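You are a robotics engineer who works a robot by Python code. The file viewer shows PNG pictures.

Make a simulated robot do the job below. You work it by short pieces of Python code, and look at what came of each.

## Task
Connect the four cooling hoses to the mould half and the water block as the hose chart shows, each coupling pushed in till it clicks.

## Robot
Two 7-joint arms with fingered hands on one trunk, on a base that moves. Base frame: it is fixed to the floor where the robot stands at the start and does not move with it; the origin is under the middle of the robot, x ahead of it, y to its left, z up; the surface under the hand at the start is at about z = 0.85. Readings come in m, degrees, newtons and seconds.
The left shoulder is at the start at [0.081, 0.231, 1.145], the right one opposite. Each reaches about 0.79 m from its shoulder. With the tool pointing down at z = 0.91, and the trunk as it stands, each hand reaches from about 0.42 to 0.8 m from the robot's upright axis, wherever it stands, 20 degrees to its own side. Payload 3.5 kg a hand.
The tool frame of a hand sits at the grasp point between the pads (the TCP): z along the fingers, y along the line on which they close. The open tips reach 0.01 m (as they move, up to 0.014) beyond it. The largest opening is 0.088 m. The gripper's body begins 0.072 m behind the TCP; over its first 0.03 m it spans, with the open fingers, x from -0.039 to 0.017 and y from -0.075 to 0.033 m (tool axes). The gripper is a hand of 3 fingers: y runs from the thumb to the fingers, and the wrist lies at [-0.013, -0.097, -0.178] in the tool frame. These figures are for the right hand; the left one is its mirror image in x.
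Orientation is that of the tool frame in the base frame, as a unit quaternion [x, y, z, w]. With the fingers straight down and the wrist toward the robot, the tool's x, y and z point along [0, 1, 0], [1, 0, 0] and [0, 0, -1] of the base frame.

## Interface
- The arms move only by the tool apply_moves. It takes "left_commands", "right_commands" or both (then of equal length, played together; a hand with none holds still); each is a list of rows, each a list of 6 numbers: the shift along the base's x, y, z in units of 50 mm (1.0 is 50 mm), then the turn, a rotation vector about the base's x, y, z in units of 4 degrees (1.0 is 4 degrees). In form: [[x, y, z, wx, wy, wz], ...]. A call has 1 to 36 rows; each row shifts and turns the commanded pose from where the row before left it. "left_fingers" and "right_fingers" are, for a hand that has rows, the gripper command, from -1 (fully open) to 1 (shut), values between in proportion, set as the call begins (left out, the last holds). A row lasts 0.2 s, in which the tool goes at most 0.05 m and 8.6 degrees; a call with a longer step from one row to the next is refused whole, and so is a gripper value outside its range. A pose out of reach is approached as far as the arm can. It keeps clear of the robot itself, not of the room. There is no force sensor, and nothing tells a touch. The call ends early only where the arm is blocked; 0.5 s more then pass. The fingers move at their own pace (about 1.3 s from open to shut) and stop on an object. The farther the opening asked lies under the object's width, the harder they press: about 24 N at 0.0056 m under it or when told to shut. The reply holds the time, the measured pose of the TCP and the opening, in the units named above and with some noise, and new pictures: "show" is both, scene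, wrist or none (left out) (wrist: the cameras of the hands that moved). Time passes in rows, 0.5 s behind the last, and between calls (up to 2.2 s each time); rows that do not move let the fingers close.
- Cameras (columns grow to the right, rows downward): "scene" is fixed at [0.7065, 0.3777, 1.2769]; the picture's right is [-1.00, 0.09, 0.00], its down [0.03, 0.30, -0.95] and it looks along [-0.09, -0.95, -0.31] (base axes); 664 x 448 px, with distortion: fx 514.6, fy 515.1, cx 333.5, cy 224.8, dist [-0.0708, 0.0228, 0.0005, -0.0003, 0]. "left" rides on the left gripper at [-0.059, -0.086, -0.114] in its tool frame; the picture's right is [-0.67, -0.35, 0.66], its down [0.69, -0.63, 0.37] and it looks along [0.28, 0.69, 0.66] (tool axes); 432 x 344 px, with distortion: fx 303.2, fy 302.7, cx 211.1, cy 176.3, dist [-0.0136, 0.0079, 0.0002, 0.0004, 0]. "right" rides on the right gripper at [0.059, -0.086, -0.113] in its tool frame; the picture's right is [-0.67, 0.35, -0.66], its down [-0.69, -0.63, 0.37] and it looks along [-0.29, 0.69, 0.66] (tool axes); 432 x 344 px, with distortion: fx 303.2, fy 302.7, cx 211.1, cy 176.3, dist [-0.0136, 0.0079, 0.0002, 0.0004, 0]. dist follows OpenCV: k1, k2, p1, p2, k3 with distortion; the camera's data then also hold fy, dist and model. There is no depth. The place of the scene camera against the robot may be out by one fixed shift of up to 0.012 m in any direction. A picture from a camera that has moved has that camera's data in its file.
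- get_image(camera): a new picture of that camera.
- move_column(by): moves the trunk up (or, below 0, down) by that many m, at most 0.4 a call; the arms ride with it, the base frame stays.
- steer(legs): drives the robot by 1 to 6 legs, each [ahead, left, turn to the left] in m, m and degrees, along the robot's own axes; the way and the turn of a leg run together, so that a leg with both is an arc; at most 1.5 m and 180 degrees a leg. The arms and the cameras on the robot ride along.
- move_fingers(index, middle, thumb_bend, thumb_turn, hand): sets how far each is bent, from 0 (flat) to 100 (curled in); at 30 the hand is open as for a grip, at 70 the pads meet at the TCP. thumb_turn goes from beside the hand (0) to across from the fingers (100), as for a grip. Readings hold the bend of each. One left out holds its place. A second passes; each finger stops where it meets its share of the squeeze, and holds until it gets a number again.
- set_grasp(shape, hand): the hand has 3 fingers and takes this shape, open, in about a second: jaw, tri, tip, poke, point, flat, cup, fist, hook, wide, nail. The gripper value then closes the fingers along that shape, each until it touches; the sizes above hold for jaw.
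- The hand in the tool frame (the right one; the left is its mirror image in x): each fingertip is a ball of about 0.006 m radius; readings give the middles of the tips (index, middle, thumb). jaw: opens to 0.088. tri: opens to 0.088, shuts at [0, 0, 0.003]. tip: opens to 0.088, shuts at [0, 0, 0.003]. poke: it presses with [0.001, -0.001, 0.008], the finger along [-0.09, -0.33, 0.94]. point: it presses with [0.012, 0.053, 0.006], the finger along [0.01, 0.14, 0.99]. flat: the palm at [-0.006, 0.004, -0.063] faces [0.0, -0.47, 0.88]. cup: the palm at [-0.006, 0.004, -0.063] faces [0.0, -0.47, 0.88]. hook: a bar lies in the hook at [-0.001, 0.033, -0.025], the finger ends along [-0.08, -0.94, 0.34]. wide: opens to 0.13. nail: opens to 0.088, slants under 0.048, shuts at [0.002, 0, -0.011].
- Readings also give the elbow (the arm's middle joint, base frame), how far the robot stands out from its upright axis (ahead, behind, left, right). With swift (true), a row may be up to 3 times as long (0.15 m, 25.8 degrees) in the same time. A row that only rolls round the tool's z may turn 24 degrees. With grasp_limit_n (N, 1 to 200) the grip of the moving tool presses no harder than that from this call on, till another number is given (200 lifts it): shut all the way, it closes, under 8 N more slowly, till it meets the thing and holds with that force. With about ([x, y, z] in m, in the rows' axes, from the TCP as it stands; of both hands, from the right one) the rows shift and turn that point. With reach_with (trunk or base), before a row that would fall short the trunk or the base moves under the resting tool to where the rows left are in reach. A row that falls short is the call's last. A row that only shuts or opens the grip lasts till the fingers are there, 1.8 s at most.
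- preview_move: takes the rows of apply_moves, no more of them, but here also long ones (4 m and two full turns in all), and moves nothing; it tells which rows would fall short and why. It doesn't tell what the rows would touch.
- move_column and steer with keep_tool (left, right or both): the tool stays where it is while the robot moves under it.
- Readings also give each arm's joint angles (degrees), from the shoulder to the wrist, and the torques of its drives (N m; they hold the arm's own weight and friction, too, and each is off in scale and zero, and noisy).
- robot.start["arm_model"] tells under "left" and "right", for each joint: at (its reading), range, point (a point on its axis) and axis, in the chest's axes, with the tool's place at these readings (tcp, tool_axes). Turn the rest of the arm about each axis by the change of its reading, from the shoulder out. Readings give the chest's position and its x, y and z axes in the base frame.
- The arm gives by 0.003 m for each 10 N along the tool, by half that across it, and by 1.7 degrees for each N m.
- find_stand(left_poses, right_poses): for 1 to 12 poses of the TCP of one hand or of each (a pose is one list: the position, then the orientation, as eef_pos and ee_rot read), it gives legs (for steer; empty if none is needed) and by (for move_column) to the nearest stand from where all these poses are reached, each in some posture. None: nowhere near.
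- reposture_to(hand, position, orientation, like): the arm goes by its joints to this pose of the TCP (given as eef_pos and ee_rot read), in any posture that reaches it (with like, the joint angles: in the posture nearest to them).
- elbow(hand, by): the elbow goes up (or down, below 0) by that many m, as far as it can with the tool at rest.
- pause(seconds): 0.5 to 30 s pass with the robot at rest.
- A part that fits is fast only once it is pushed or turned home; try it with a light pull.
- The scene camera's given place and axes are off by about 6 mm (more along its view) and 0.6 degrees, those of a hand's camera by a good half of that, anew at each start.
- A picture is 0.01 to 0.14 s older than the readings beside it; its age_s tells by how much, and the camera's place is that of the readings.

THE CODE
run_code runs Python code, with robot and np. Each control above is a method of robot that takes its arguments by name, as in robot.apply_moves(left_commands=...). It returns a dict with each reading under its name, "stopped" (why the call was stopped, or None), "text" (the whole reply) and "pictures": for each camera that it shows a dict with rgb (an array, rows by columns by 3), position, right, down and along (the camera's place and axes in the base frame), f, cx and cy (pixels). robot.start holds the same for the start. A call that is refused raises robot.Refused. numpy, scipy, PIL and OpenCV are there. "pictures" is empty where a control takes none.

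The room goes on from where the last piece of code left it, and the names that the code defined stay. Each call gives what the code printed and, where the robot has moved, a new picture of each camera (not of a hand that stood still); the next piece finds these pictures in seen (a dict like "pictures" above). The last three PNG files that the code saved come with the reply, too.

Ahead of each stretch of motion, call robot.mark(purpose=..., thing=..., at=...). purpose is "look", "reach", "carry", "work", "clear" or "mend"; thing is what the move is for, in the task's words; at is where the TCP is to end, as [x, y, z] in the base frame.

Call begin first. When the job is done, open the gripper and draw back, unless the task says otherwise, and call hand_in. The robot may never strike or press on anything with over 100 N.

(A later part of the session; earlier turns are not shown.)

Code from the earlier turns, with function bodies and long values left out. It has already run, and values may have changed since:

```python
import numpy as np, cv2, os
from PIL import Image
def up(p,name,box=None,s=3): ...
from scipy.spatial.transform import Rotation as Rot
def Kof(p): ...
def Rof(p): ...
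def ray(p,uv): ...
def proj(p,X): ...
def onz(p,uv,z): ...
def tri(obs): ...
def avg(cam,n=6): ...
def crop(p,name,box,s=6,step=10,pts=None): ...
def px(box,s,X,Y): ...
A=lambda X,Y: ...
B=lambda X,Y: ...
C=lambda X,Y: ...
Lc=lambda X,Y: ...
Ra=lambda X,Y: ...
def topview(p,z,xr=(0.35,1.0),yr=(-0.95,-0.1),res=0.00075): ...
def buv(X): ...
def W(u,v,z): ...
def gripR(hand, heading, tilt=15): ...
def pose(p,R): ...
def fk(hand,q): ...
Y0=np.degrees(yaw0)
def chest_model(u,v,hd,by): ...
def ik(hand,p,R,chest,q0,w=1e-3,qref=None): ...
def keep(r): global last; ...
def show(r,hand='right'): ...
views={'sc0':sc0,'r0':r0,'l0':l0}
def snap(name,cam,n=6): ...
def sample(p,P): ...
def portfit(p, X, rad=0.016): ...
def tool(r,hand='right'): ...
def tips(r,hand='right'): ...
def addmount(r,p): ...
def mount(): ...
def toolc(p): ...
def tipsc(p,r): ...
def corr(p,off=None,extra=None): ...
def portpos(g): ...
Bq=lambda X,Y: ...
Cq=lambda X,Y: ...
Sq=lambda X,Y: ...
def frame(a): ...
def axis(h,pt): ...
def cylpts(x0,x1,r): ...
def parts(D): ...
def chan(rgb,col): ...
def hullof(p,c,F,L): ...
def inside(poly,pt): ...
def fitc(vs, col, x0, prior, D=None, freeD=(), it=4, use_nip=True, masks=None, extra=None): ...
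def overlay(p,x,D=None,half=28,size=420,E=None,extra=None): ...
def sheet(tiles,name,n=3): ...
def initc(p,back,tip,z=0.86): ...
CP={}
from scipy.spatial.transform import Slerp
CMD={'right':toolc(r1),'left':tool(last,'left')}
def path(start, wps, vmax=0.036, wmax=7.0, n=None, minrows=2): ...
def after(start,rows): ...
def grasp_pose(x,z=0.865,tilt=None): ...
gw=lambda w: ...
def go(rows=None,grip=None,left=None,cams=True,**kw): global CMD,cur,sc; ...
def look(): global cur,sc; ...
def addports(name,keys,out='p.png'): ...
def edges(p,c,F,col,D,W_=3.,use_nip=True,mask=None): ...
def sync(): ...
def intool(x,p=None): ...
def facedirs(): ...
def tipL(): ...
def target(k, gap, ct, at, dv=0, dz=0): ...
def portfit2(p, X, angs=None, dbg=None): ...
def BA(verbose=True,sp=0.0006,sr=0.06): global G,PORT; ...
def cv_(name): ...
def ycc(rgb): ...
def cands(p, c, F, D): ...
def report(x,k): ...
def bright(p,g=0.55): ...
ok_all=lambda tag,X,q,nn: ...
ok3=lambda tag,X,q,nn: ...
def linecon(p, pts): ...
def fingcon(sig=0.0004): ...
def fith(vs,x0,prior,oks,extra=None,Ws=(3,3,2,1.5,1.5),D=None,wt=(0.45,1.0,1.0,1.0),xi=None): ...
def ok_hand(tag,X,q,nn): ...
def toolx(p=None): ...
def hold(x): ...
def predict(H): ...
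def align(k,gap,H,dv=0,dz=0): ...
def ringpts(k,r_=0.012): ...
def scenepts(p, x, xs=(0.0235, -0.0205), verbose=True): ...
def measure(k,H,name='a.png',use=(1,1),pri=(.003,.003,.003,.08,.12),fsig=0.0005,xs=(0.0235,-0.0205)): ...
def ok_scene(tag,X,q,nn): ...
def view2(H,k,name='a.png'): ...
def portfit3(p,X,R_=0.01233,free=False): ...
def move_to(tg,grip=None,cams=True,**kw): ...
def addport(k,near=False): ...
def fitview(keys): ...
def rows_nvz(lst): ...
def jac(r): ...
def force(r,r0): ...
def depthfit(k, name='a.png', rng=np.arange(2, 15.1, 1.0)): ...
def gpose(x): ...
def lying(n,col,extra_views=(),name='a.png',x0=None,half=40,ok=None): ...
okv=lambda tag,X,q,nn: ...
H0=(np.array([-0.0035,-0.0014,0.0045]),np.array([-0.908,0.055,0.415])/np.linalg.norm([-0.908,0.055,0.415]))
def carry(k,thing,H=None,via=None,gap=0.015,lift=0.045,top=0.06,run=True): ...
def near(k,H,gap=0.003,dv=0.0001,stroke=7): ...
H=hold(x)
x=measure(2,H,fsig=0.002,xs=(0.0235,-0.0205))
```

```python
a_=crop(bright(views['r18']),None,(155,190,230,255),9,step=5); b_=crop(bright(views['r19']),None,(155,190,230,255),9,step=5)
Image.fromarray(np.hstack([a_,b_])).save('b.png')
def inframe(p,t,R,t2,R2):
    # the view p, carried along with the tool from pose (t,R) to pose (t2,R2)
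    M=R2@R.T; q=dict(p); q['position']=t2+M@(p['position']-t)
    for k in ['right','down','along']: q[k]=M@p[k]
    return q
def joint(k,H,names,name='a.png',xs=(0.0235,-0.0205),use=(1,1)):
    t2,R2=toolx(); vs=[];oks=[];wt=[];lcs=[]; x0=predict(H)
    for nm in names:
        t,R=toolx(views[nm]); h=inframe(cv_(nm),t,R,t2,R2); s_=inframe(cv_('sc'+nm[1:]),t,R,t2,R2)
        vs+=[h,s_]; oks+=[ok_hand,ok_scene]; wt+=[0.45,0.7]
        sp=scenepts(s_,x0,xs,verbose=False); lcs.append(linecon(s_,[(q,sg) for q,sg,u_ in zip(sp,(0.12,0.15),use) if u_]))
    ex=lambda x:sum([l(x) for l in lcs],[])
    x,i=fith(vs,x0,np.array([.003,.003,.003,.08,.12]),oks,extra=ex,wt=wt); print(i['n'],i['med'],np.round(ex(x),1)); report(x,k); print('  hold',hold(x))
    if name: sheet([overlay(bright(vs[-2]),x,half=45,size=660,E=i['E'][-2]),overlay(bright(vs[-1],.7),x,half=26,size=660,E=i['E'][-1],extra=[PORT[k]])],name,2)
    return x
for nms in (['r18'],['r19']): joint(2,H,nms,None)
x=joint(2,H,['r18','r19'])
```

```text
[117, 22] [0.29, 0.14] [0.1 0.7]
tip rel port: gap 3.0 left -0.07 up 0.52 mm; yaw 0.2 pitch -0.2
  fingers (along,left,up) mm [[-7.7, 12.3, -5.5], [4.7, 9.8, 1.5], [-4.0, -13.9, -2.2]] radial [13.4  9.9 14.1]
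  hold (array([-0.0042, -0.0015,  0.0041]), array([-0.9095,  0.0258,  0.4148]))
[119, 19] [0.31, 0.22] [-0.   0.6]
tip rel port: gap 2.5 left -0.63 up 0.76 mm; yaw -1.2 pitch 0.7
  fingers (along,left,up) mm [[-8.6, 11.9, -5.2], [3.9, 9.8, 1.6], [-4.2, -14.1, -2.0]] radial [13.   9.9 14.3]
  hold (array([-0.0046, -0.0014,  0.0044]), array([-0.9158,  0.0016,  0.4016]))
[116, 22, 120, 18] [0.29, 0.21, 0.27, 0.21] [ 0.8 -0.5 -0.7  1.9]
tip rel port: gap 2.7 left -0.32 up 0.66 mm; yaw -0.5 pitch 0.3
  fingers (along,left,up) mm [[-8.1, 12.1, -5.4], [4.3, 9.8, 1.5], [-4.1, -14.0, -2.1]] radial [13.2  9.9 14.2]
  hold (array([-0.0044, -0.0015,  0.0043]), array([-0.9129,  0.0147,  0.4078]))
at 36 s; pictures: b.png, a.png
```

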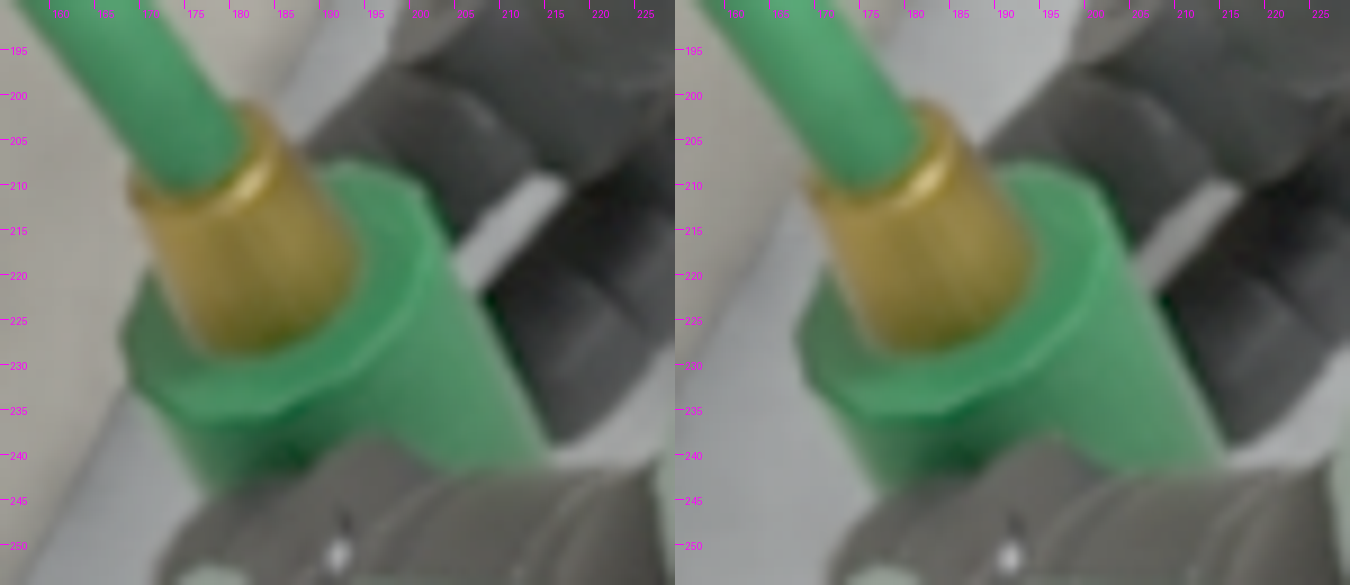

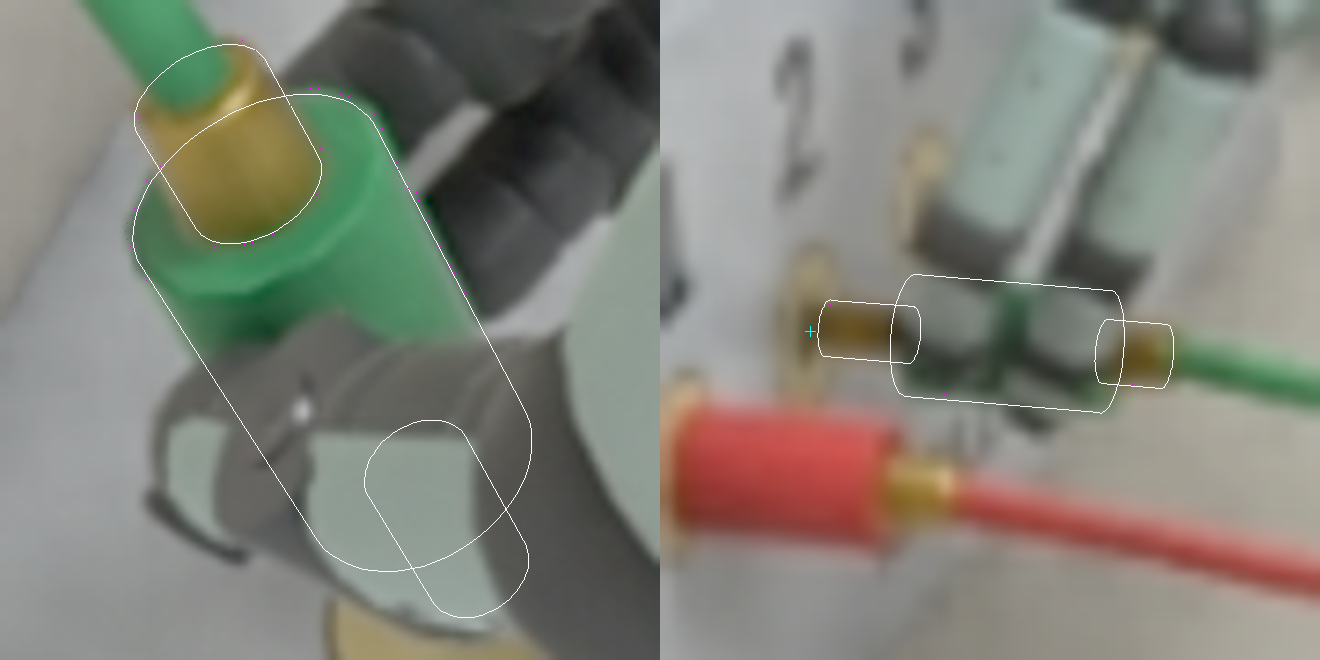

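```python
def enter(k,x,thing,aim=(0.25,0.1),depth=3.):
    global FREE_R
    n,v,_=facedirs(); d=(x[:3]+axis(x[3],x[4])*tipL()-PORT[k])*1e3; gap=-d@n; dv=aim[0]-d@v; dz=aim[1]-d[2]; FREE_R=last
    CMD['right']=toolx(); rest=gap+depth-0.5
    robot.mark(purpose='work',thing=thing,at=list(map(float,CMD['right'][0]+n*(gap+13)*1e-3)))
    print('trim',round(dv,2),round(dz,2)); r=go(rows_nvz([(0.5,dv,dz)]+[(rest/3,0,0)]*3)); print('force',force(last,FREE_R)); return r
H=hold(x); r=enter(2,x,'green hose coupling into port 2')
addport(2,True); addport('S'); addport('R'); fitview([2,'S','R'])
x=measure(2,H,fsig=0.01,xs=(0.022,-0.0205),use=(0,1)); print(hold(x))
```

```text
trim 0.57 -0.56
r20 t 38.1 stopped None uvz [ 0.8573 -0.2857  0.9173] err mm [-0.9  0.  -1.5] deg [ 0.06 -0.16  0.11] w 0.0098
  tips [[0.0053, 0.0116, 0.0043], [-0.0097, 0.011, 0.0034], [-0.0004, -0.0146, 0.0019]] q [85.3, 53.2, -35.3, 81.7, 115.5, -87.8, -30.4] tau [13.71, 6.43, 5.6, 0.25, -0.35, 0.08, 0.03]
force [ 0.7 -2.4 -0.5]
port 2 [214.3395 272.3776] [-0.52 -0.99] 32 0.031
port S [290.2944  76.3556] [ 1.29 -0.74]
port R [277.8163 108.387 ] [ 0.57 -0.89]
view fix mm [ 0.98 -0.09  0.84] cost 2.7
   scene pt 0.022 [257.75 262.89] off -0.56 width px 4.21
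   scene pt -0.0205 [279.29 265.64] off 0.32 width px 4.48
[123, 22] [0.3, 0.15] [ 1.   0.1 -1.4] [ 0.2653  0.1137  0.     -0.0587 -0.0215 -0.1626]
tip rel port: gap -1.9 left 0.39 up 0.38 mm; yaw -2.0 pitch 2.1
  fingers (along,left,up) mm [[-9.1, 12.0, -4.6], [4.5, 11.7, 1.9], [-4.3, -14.1, -0.1]] radial [12.9 11.8 14.1]
(array([-0.0038, -0.0015,  0.0036]), array([-0.9245, -0.0146,  0.3808]))
at 38 s; pictures: scene, right, a.png
```

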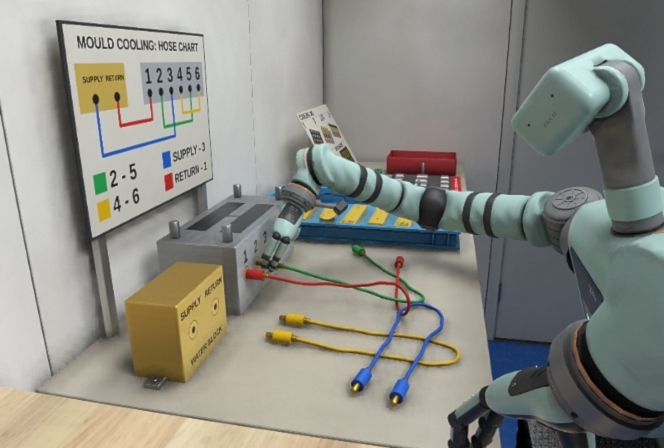

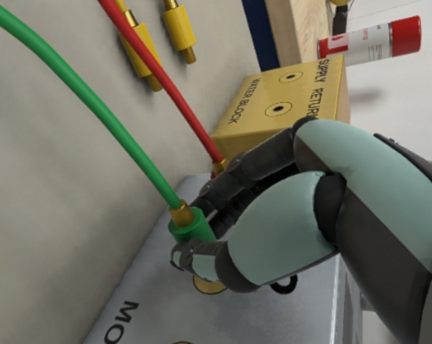

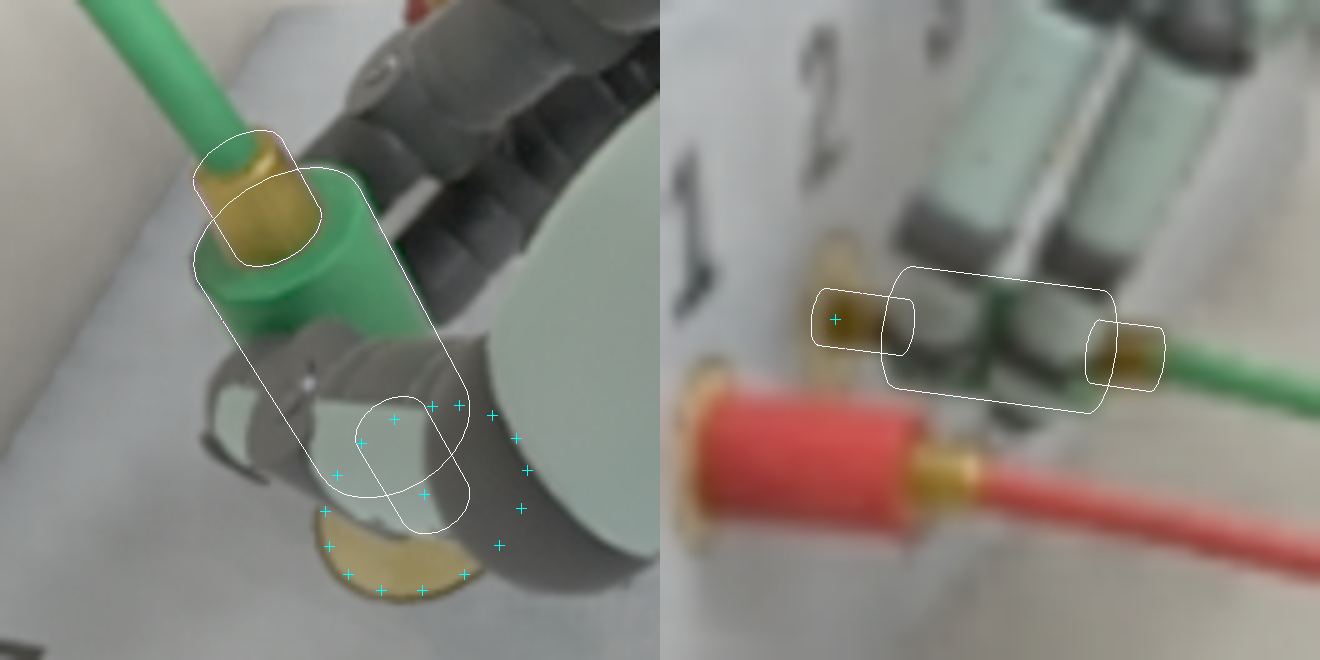

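```python
def push(k,keys,total=19.5,dv=-1.2,dz=0.):
    r=go(rows_nvz([(total*f,dv*f,dz*f) for f in (0.15,0.2,0.2,0.2,0.15,0.1)])); print('force',force(last,FREE_R))
    for q in keys: addport(q)
    fitview(keys); return depthfit(k)
def pull(k,keys,thing,total=12.,dv=1.2):
    n,v,_=facedirs(); robot.mark(purpose='work',thing=thing,at=list(map(float,CMD['right'][0]-n*total*1e-3)))
    r=go(rows_nvz([(-total*f,dv*f,0) for f in (0.4,0.4,0.2)])); print('force',force(last,FREE_R))
    for q in keys: addport(q)
    fitview(keys); return depthfit(k,'b.png')
x=push(2,['S','R'],dz=0.3)
```

```text
r21 t 39.6 stopped None uvz [ 0.872  -0.287   0.9194] err mm [-5.7  0.   0.4] deg [0.03 0.01 0.43] w 0.0093
  tips [[0.0053, 0.0116, 0.0043], [-0.0087, 0.0103, 0.003], [0.0016, -0.0133, 0.0031]] q [87.2, 50.8, -35.5, 75.5, 116.2, -89.0, -33.7] tau [16.07, 9.17, 7.02, -2.86, -2.83, 0.74, -0.49]
force [17.6 -4.5  1.2]
port S [286.5611  66.2773] [-2.04  0.09]
port R [273.1359  96.817 ] [-2.36  0.07]
view fix mm [ 0.15 -0.78 -0.31] cost 1.4
search 13.0 [129, 6] [0.2, 0.13]
tip rel port: gap -13.6 left -0.03 up 0.00 mm; yaw -1.1 pitch -0.6
  fingers (along,left,up) mm [[-5.6, 11.9, -3.8], [6.5, 10.7, 3.3], [-2.7, -13.0, -1.0]] radial [12.5 11.2 13. ]
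at 40 s; pictures: scene, right, a.png
```

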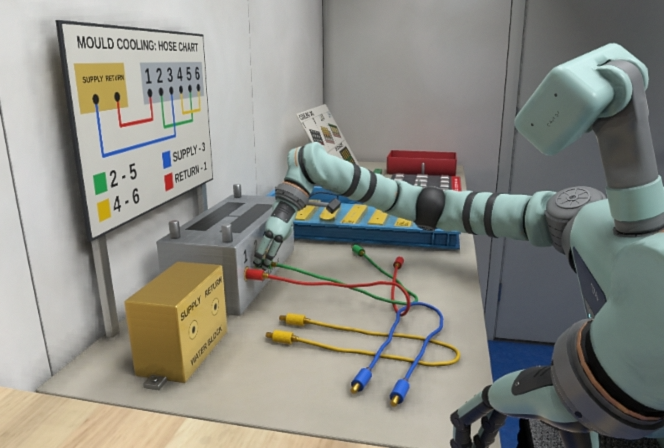

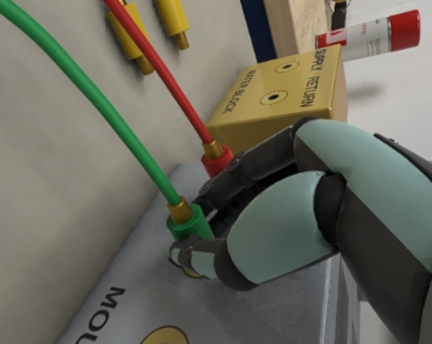

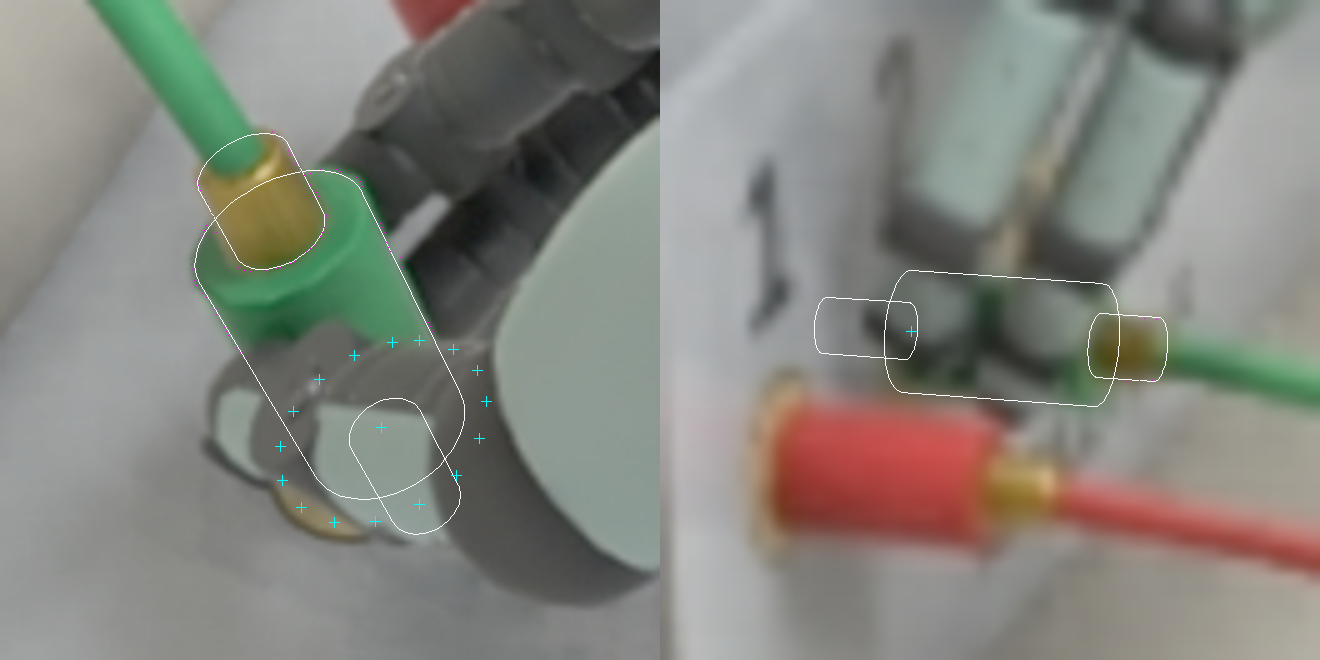

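```python
x=pull(2,['S','R'],'green hose coupling in port 2, light pull')
topview(corr(sc),0.857,xr=(0.33,0.88),yr=(-0.85,-0.12),res=0.0006).save('c.png')
```

```text
r22 t 40.6 stopped None uvz [ 0.8678 -0.2873  0.917 ] err mm [ 2.1 -1.5 -2. ] deg [-0.03 -0.28  0.09] w 0.0091
  tips [[0.0053, 0.0116, 0.0043], [-0.01, 0.0114, 0.0033], [-0.0025, -0.0127, 0.0022]] q [86.1, 52.3, -35.2, 79.1, 115.6, -88.2, -31.8] tau [12.92, 6.15, 4.64, 2.2, 0.85, -0.37, 0.35]
force [-8.9 -2.8 -0.7]
port S [288.92    67.0244] [ 1.07 -0.98]
port R [275.999   97.9956] [ 0.33 -1.01]
view fix mm [ 0.74  0.19 -0.16] cost 0.7
search 14.0 [116, 6] [0.23, 0.13]
tip rel port: gap -13.3 left 0.52 up 0.22 mm; yaw 1.9 pitch 1.1
  fingers (along,left,up) mm [[-9.0, 12.9, -5.4], [4.6, 12.0, 1.6], [-4.0, -11.7, -0.2]] radial [14.  12.1 11.7]
at 41 s; pictures: scene, right, left, b.png, c.png
```

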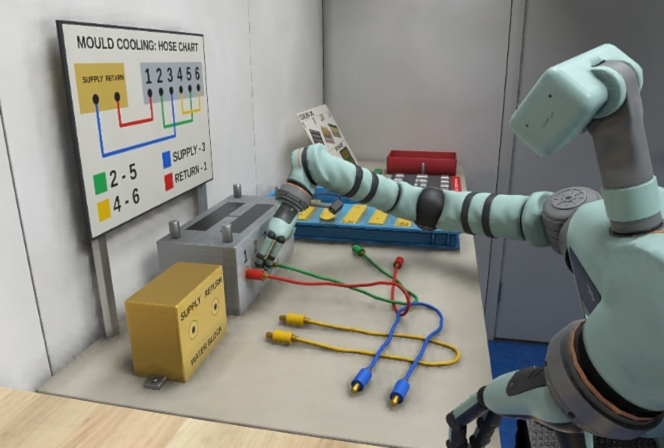

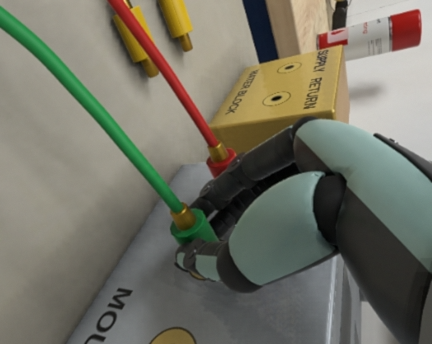

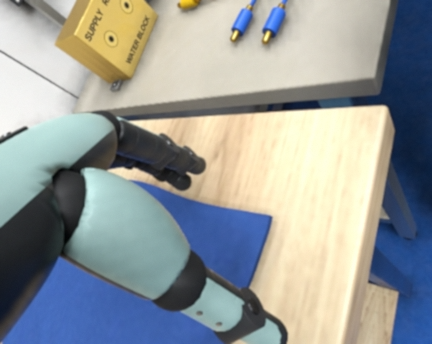

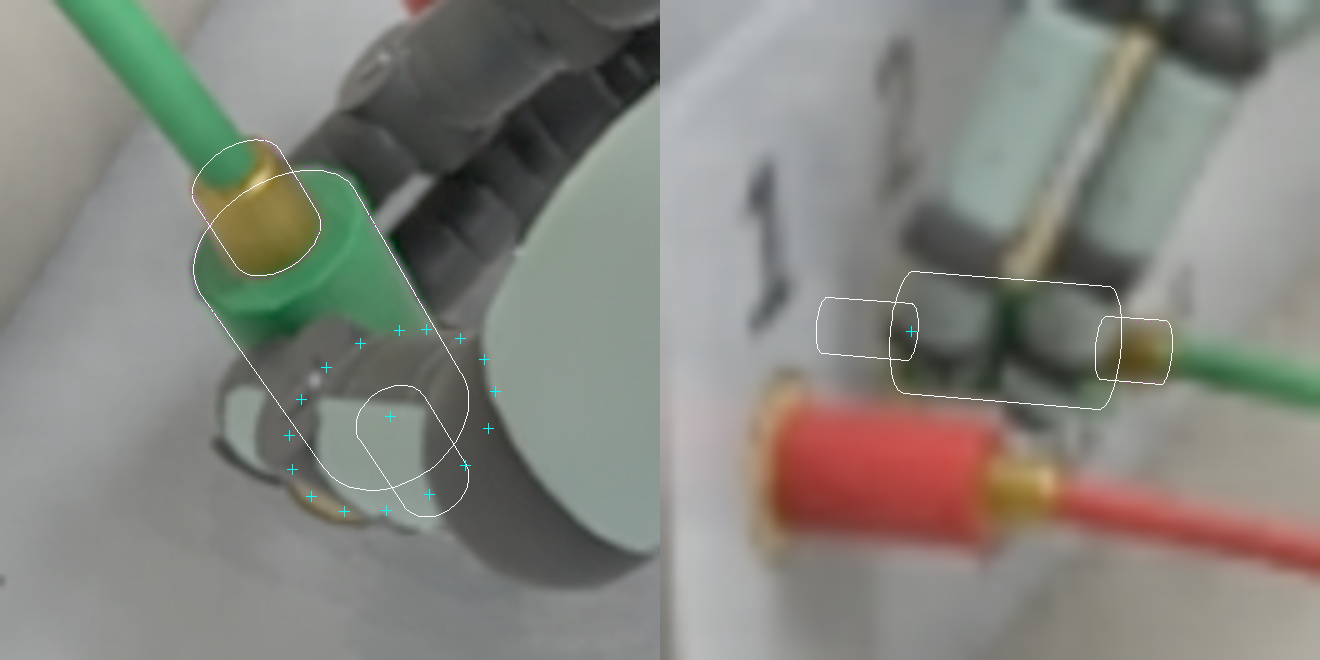

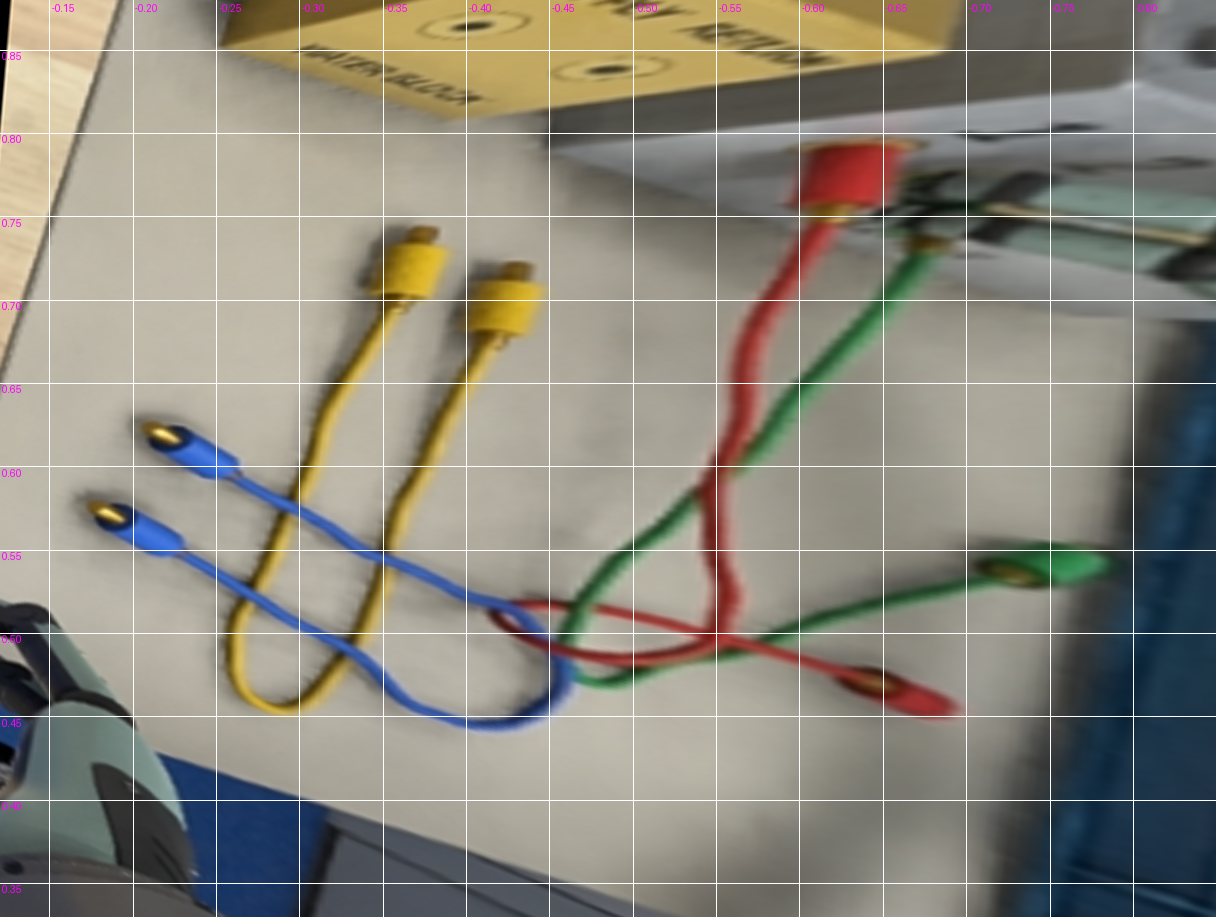

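```python
def scenefit(n,rear,nose,name='a.png'):
    # rear: pixel of the ferrule's foot; nose: a pixel on the axis at the body's front
    p=corr(sc); a=onz(p,rear,0.8608); b=onz(p,nose,0.8608); d=(b-a)/np.linalg.norm(b-a); x0=np.r_[(a+b)/2,np.arctan2(d[1],d[0]),0]
    x,i=fith([p],x0,np.array([.004,.004,.0002,.15,.005]),[lambda tag,X,q,nn:tag!='rim' and not(tag=='body' and nn[1]>0.5 and False)],Ws=(2,1.5,1.5),wt=(1,))
    print(n,'picked',buv(x0[:3]),round(np.degrees(x0[3])-Y0,1),'fit',buv(x[:3]),round(np.degrees(x[3])-Y0,1),i['n'],i['med'])
    sheet([overlay(p,x0,half=20,size=450),overlay(p,x,half=20,size=450,E=i['E'][0])],name,2); return x0,x
crop(sc,'b.png',(335,235,455,345),10)
```

```text
at 41 s; pictures: b.png
```

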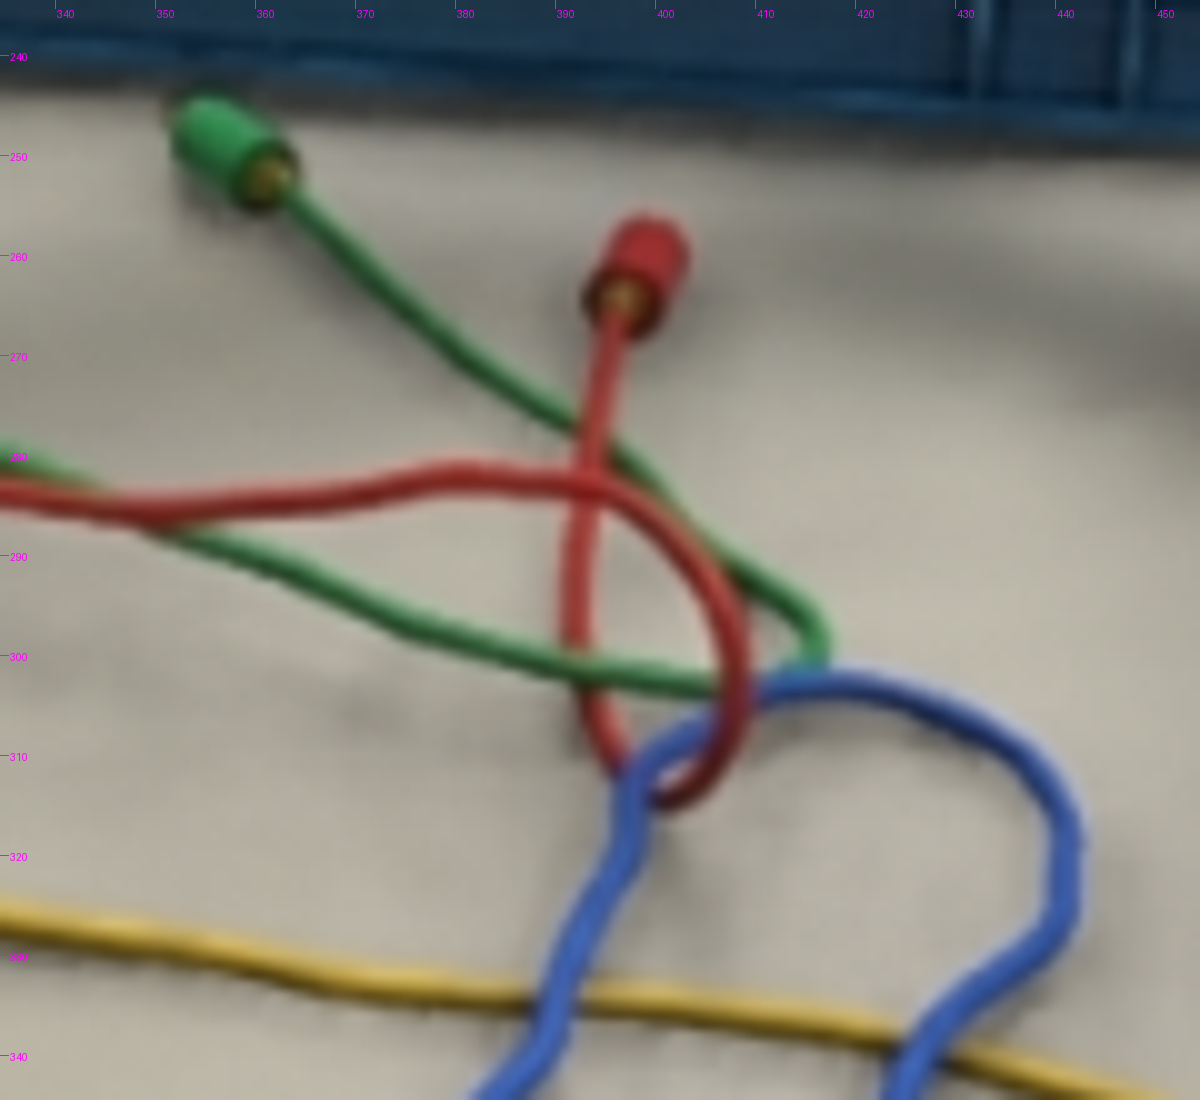

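```python
x0,x=scenefit('G2',(360.6,251.8),(355.0,247.7))
CP['G2']=x0
def leave(n,thing_old,thing_new,via=(),hover=0.035,run=True,lift=0.04):
    nn,v,_=facedirs(); CMD['right']=(toolx()[0]-0.002*nn,toolx()[1]); p_,R_=CMD['right']; gp,gR=gpose(CP[n]); mid=Slerp([0,1],Rot.from_matrix([R_,gR]))
    wps=[(p_+[0,0,lift]-0.015*nn,R_)]+[(m,mid((i+1)/(len(via)+1)).as_matrix()) for i,m in enumerate(via)]+[(gp+[0,0,hover+0.025],gR),(gp+[0,0,hover],gR)]
    rows=[[0]*6]+path(CMD['right'],wps,vmax=0.036); pv=robot.preview_move(right_commands=rows+[[0,0,-hover/0.05,0,0,0]])['text']; print(len(rows),pv.split('\n')[0])
    if run and pv.startswith('every'):
        robot.mark(purpose='clear',thing=thing_old,at=list(map(float,wps[0][0])))
        robot.mark(purpose='reach',thing=thing_new,at=list(map(float,gp))); return go(rows,grip=gw(0.036))
print(buv(onz(corr(sc),(375,244.5),0.852)),buv(onz(corr(sc),(340,242.5),0.852)))
r=leave('G2','green hose coupling in port 2','second green hose coupling',run=False)
```

```text
G2 picked [ 0.7368 -0.5406  0.8608] -55.1 fit [ 0.736  -0.5391  0.8608] -53.7 [32] [0.22]
[ 0.7053 -0.6075  0.852 ] [ 0.7915 -0.6063  0.852 ]
14 every row is in reach
at 41 s; pictures: scene, a.png
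```

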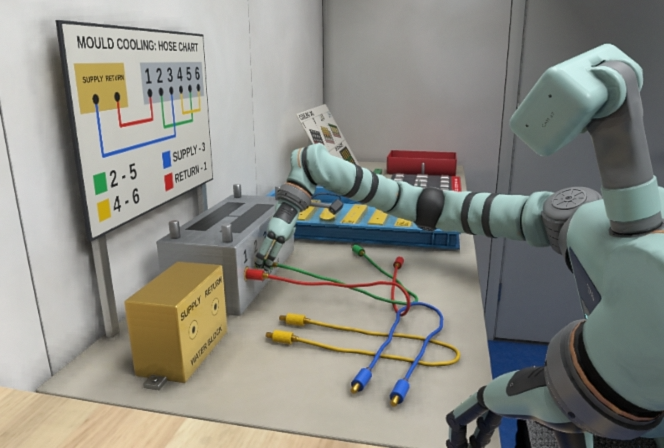

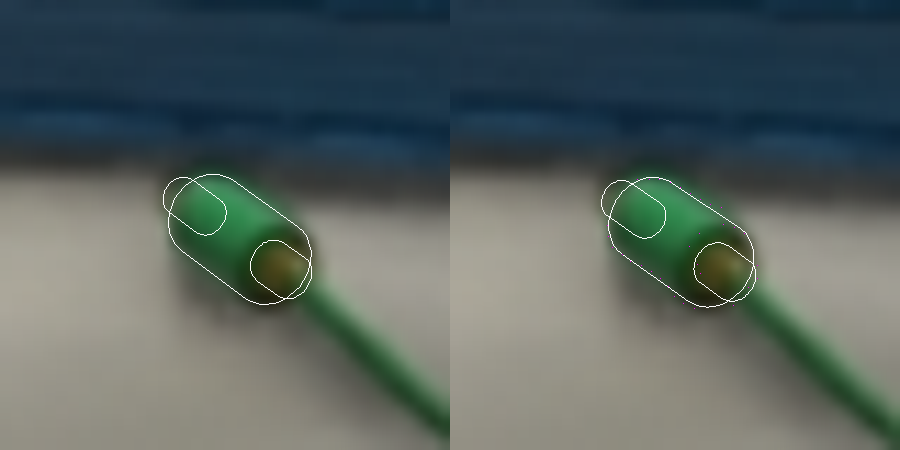

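```python
def leave(n,thing_old,thing_new,via=(),hover=0.035,run=True,lift=0.04):
    nn,v,_=facedirs(); st=(toolx()[0]-0.002*nn,toolx()[1]); p_,R_=st; gp,gR=gpose(CP[n]); mid=Slerp([0,1],Rot.from_matrix([R_,gR]))
    wps=[(p_+[0,0,lift]-0.015*nn,R_)]+[(m,mid((i+1)/(len(via)+1)).as_matrix()) for i,m in enumerate(via)]+[(gp+[0,0,hover+0.025],gR),(gp+[0,0,hover],gR)]
    rows=path(st,wps,vmax=0.036); pv=robot.preview_move(right_commands=rows+[[0,0,-hover/0.05,0,0,0]])['text']; print(len(rows),pv.split('\n')[0])
    if run and pv.startswith('every'):
        CMD['right']=st
        robot.mark(purpose='clear',thing=thing_old,at=list(map(float,p_))); go([[0]*6],grip=gw(0.036),cams=False)
        robot.mark(purpose='reach',thing=thing_new,at=list(map(float,gp))); return go(rows)
r=leave('G2','green hose coupling in port 2','second green hose coupling')
fitview([])
x=lying('G2','green',ok=okv,half=50)
```

```text
13 every row is in reach
r23 t 45.3 stopped None uvz [ 0.7331 -0.5351  0.8992] err mm [-0.8  1.4  1.2] deg [-0.05  0.09 -0.09] w 0.0367
  tips [[0.0048, 0.0233, 0.0025], [-0.009, 0.0249, 0.0037], [-0.0002, -0.0248, 0.0011]] q [46.2, 108.7, -24.8, 113.4, 105.3, -53.3, 6.8] tau [6.52, 9.54, 6.0, -1.78, -0.05, 0.25, 0.02]
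view fix mm [-0.35  0.22  0.11] cost 0.0
G2 [ 0.737  -0.538   0.8608] heading -52.1 [180] [0.23] moved mm [ 0.2  2.6 -0. ]
at 45 s; pictures: scene, right, a.png
```

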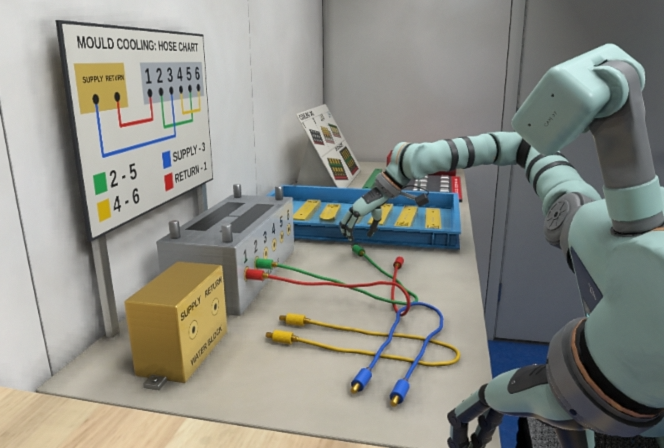

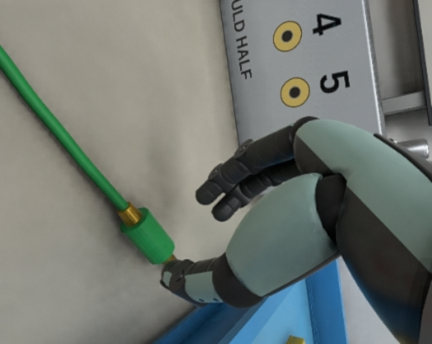

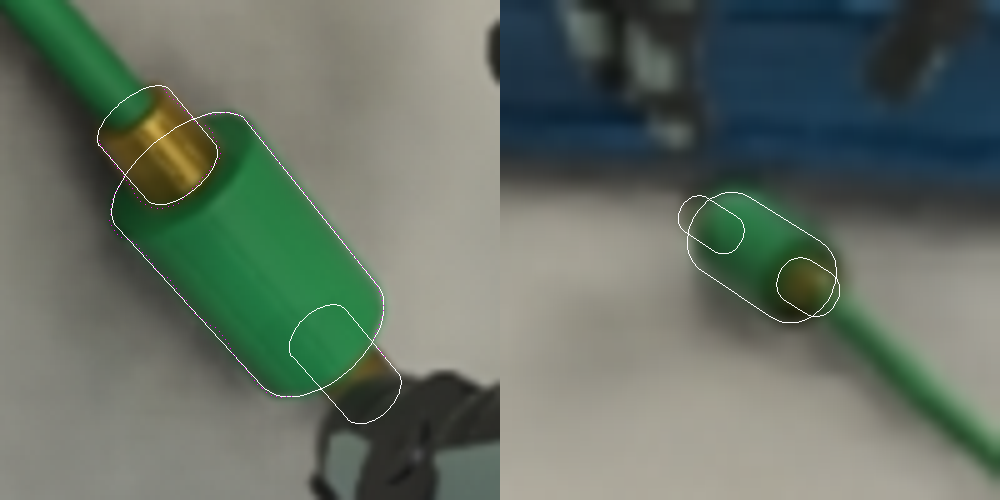

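```python
addport(4); addport(5); fitview([4,5]); x=lying('G2','green',ok=okv,half=50)
def pick(n):
    gp,gR=gpose(CP[n]); r=move_to((gp-[0,0,0.0003],gR),vmax=0.016); fitview([]); t,R=toolx(); e=(t-gp); print('off mm',np.round(R.T@e*1e3,1),'z',round(t[2],4))
    if abs(e[2])>0.0017 or np.linalg.norm(e[:2])>0.003: print('not closed'); return False
    go([[0]*6],grip=1.0); fitview([]); return 0.007<last['right_width']<0.022
H0=(np.array([-0.004,-0.0014,0.0044]),np.array([-0.910,0.035,0.412])/np.linalg.norm([-0.910,0.035,0.412]))
if pick('G2'):
    r=carry(5,'green hose coupling to port 5',top=0.05); view2(H0,5)
```

```text
port 4 [286.6083  35.8403] [-0.34  0.48]
port 5 [294.264   91.9954] [-0.08  0.45]
view fix mm [-0.46  0.07 -0.05] cost 0.5
G2 [ 0.7368 -0.5377  0.8608] heading -52.1 [180] [0.23] moved mm [-0.2  0.2  0. ]
r24 t 46.5 stopped None uvz [ 0.7329 -0.536   0.8615] err mm [-0.9 -2.2 -1.2] deg [-0.07 -0.18 -0.2 ] w 0.0367
  tips [[0.0048, 0.0233, 0.0025], [-0.009, 0.0249, 0.0037], [-0.0002, -0.0248, 0.0011]] q [42.4, 106.8, -26.8, 113.6, 101.0, -46.8, 2.3] tau [5.98, 9.88, 5.83, -1.09, 0.0, 0.22, 0.07]
view fix mm [ 0.62 -0.7   0.02] cost 0.0
off mm [-0.6 -1.4  1.2] z 0.8621
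r25 t 48.5 stopped None uvz [ 0.7345 -0.5354  0.8624] err mm [ 0.8 -1.6 -0.3] deg [-0.17 -0.01 -0.15] w 0.0116
  tips [[0.0081, 0.0105, 0.0026], [-0.008, 0.0103, 0.0038], [0.0, -0.0138, 0.0018]] q [42.5, 106.8, -26.7, 113.5, 101.0, -46.9, 2.3] tau [5.8, 9.05, 5.21, -1.36, 0.04, 0.09, 0.1]
view fix mm [ 0.05 -0.38 -0.54] cost 0.0
13 every row is in reach
r26 t 51.6 stopped None uvz [ 0.8398 -0.4405  0.9185] err mm [-0.   1.5 -0.6] deg [0.34 0.19 0.08] w 0.0106
  tips [[0.0011, 0.0128, 0.0032], [-0.0097, 0.0079, 0.0024], [0.0056, -0.0125, 0.0017]] q [75.7, 69.0, -28.0, 77.2, 132.3, -93.4, -45.9] tau [12.05, 8.22, 5.98, 1.16, 0.19, 0.39, 0.07]
tip rel port: gap 15.1 left 1.52 up -0.71 mm; yaw 0.1 pitch -0.2
  fingers (along,left,up) mm [[-4.6, 14.4, -0.9], [4.7, 9.1, 4.2], [-10.2, -10.7, -1.6]] radial [14.4 10.  10.9]
at 53 s; pictures: scene, right, a.png
```

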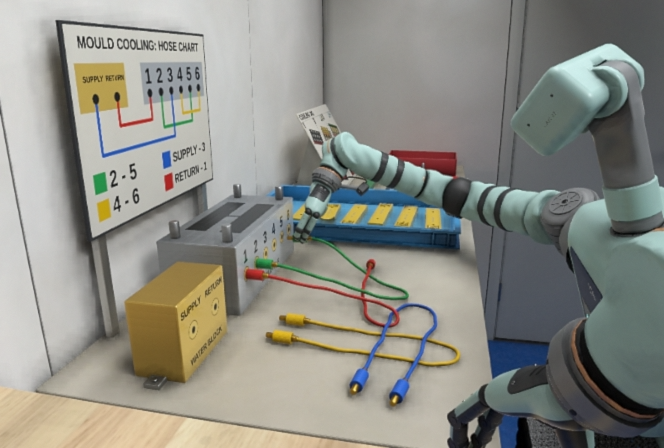

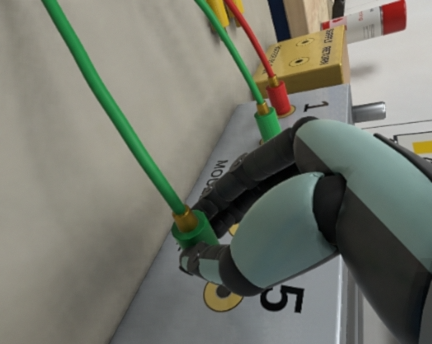

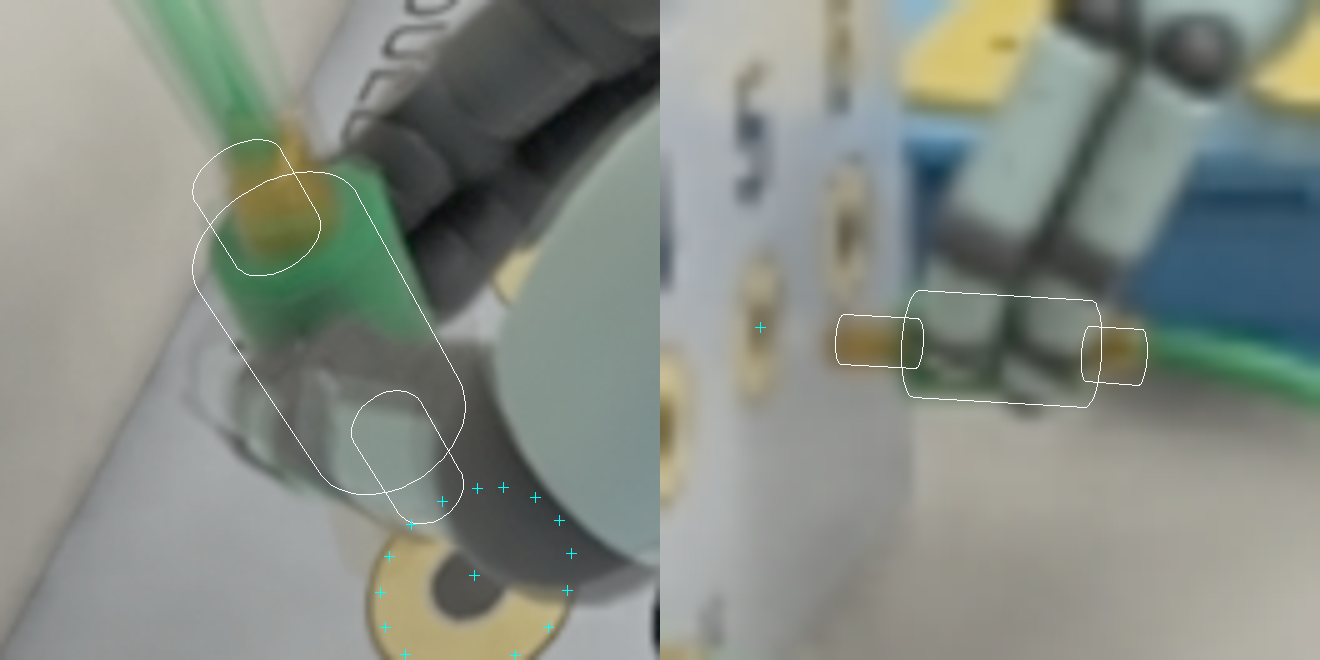

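```python
ps=[robot.get_image(camera='right')['pictures']['right'] for i in range(6)]
sheet([np.array(crop(bright(p),None,(150,170,260,310),4,step=20)) for p in ps],'a.png',3)
s_=snap('tmp','scene',1); crop(s_,'b.png',(235,215,455,345),6)
```

```text
at 53 s; pictures: a.png, b.png
```

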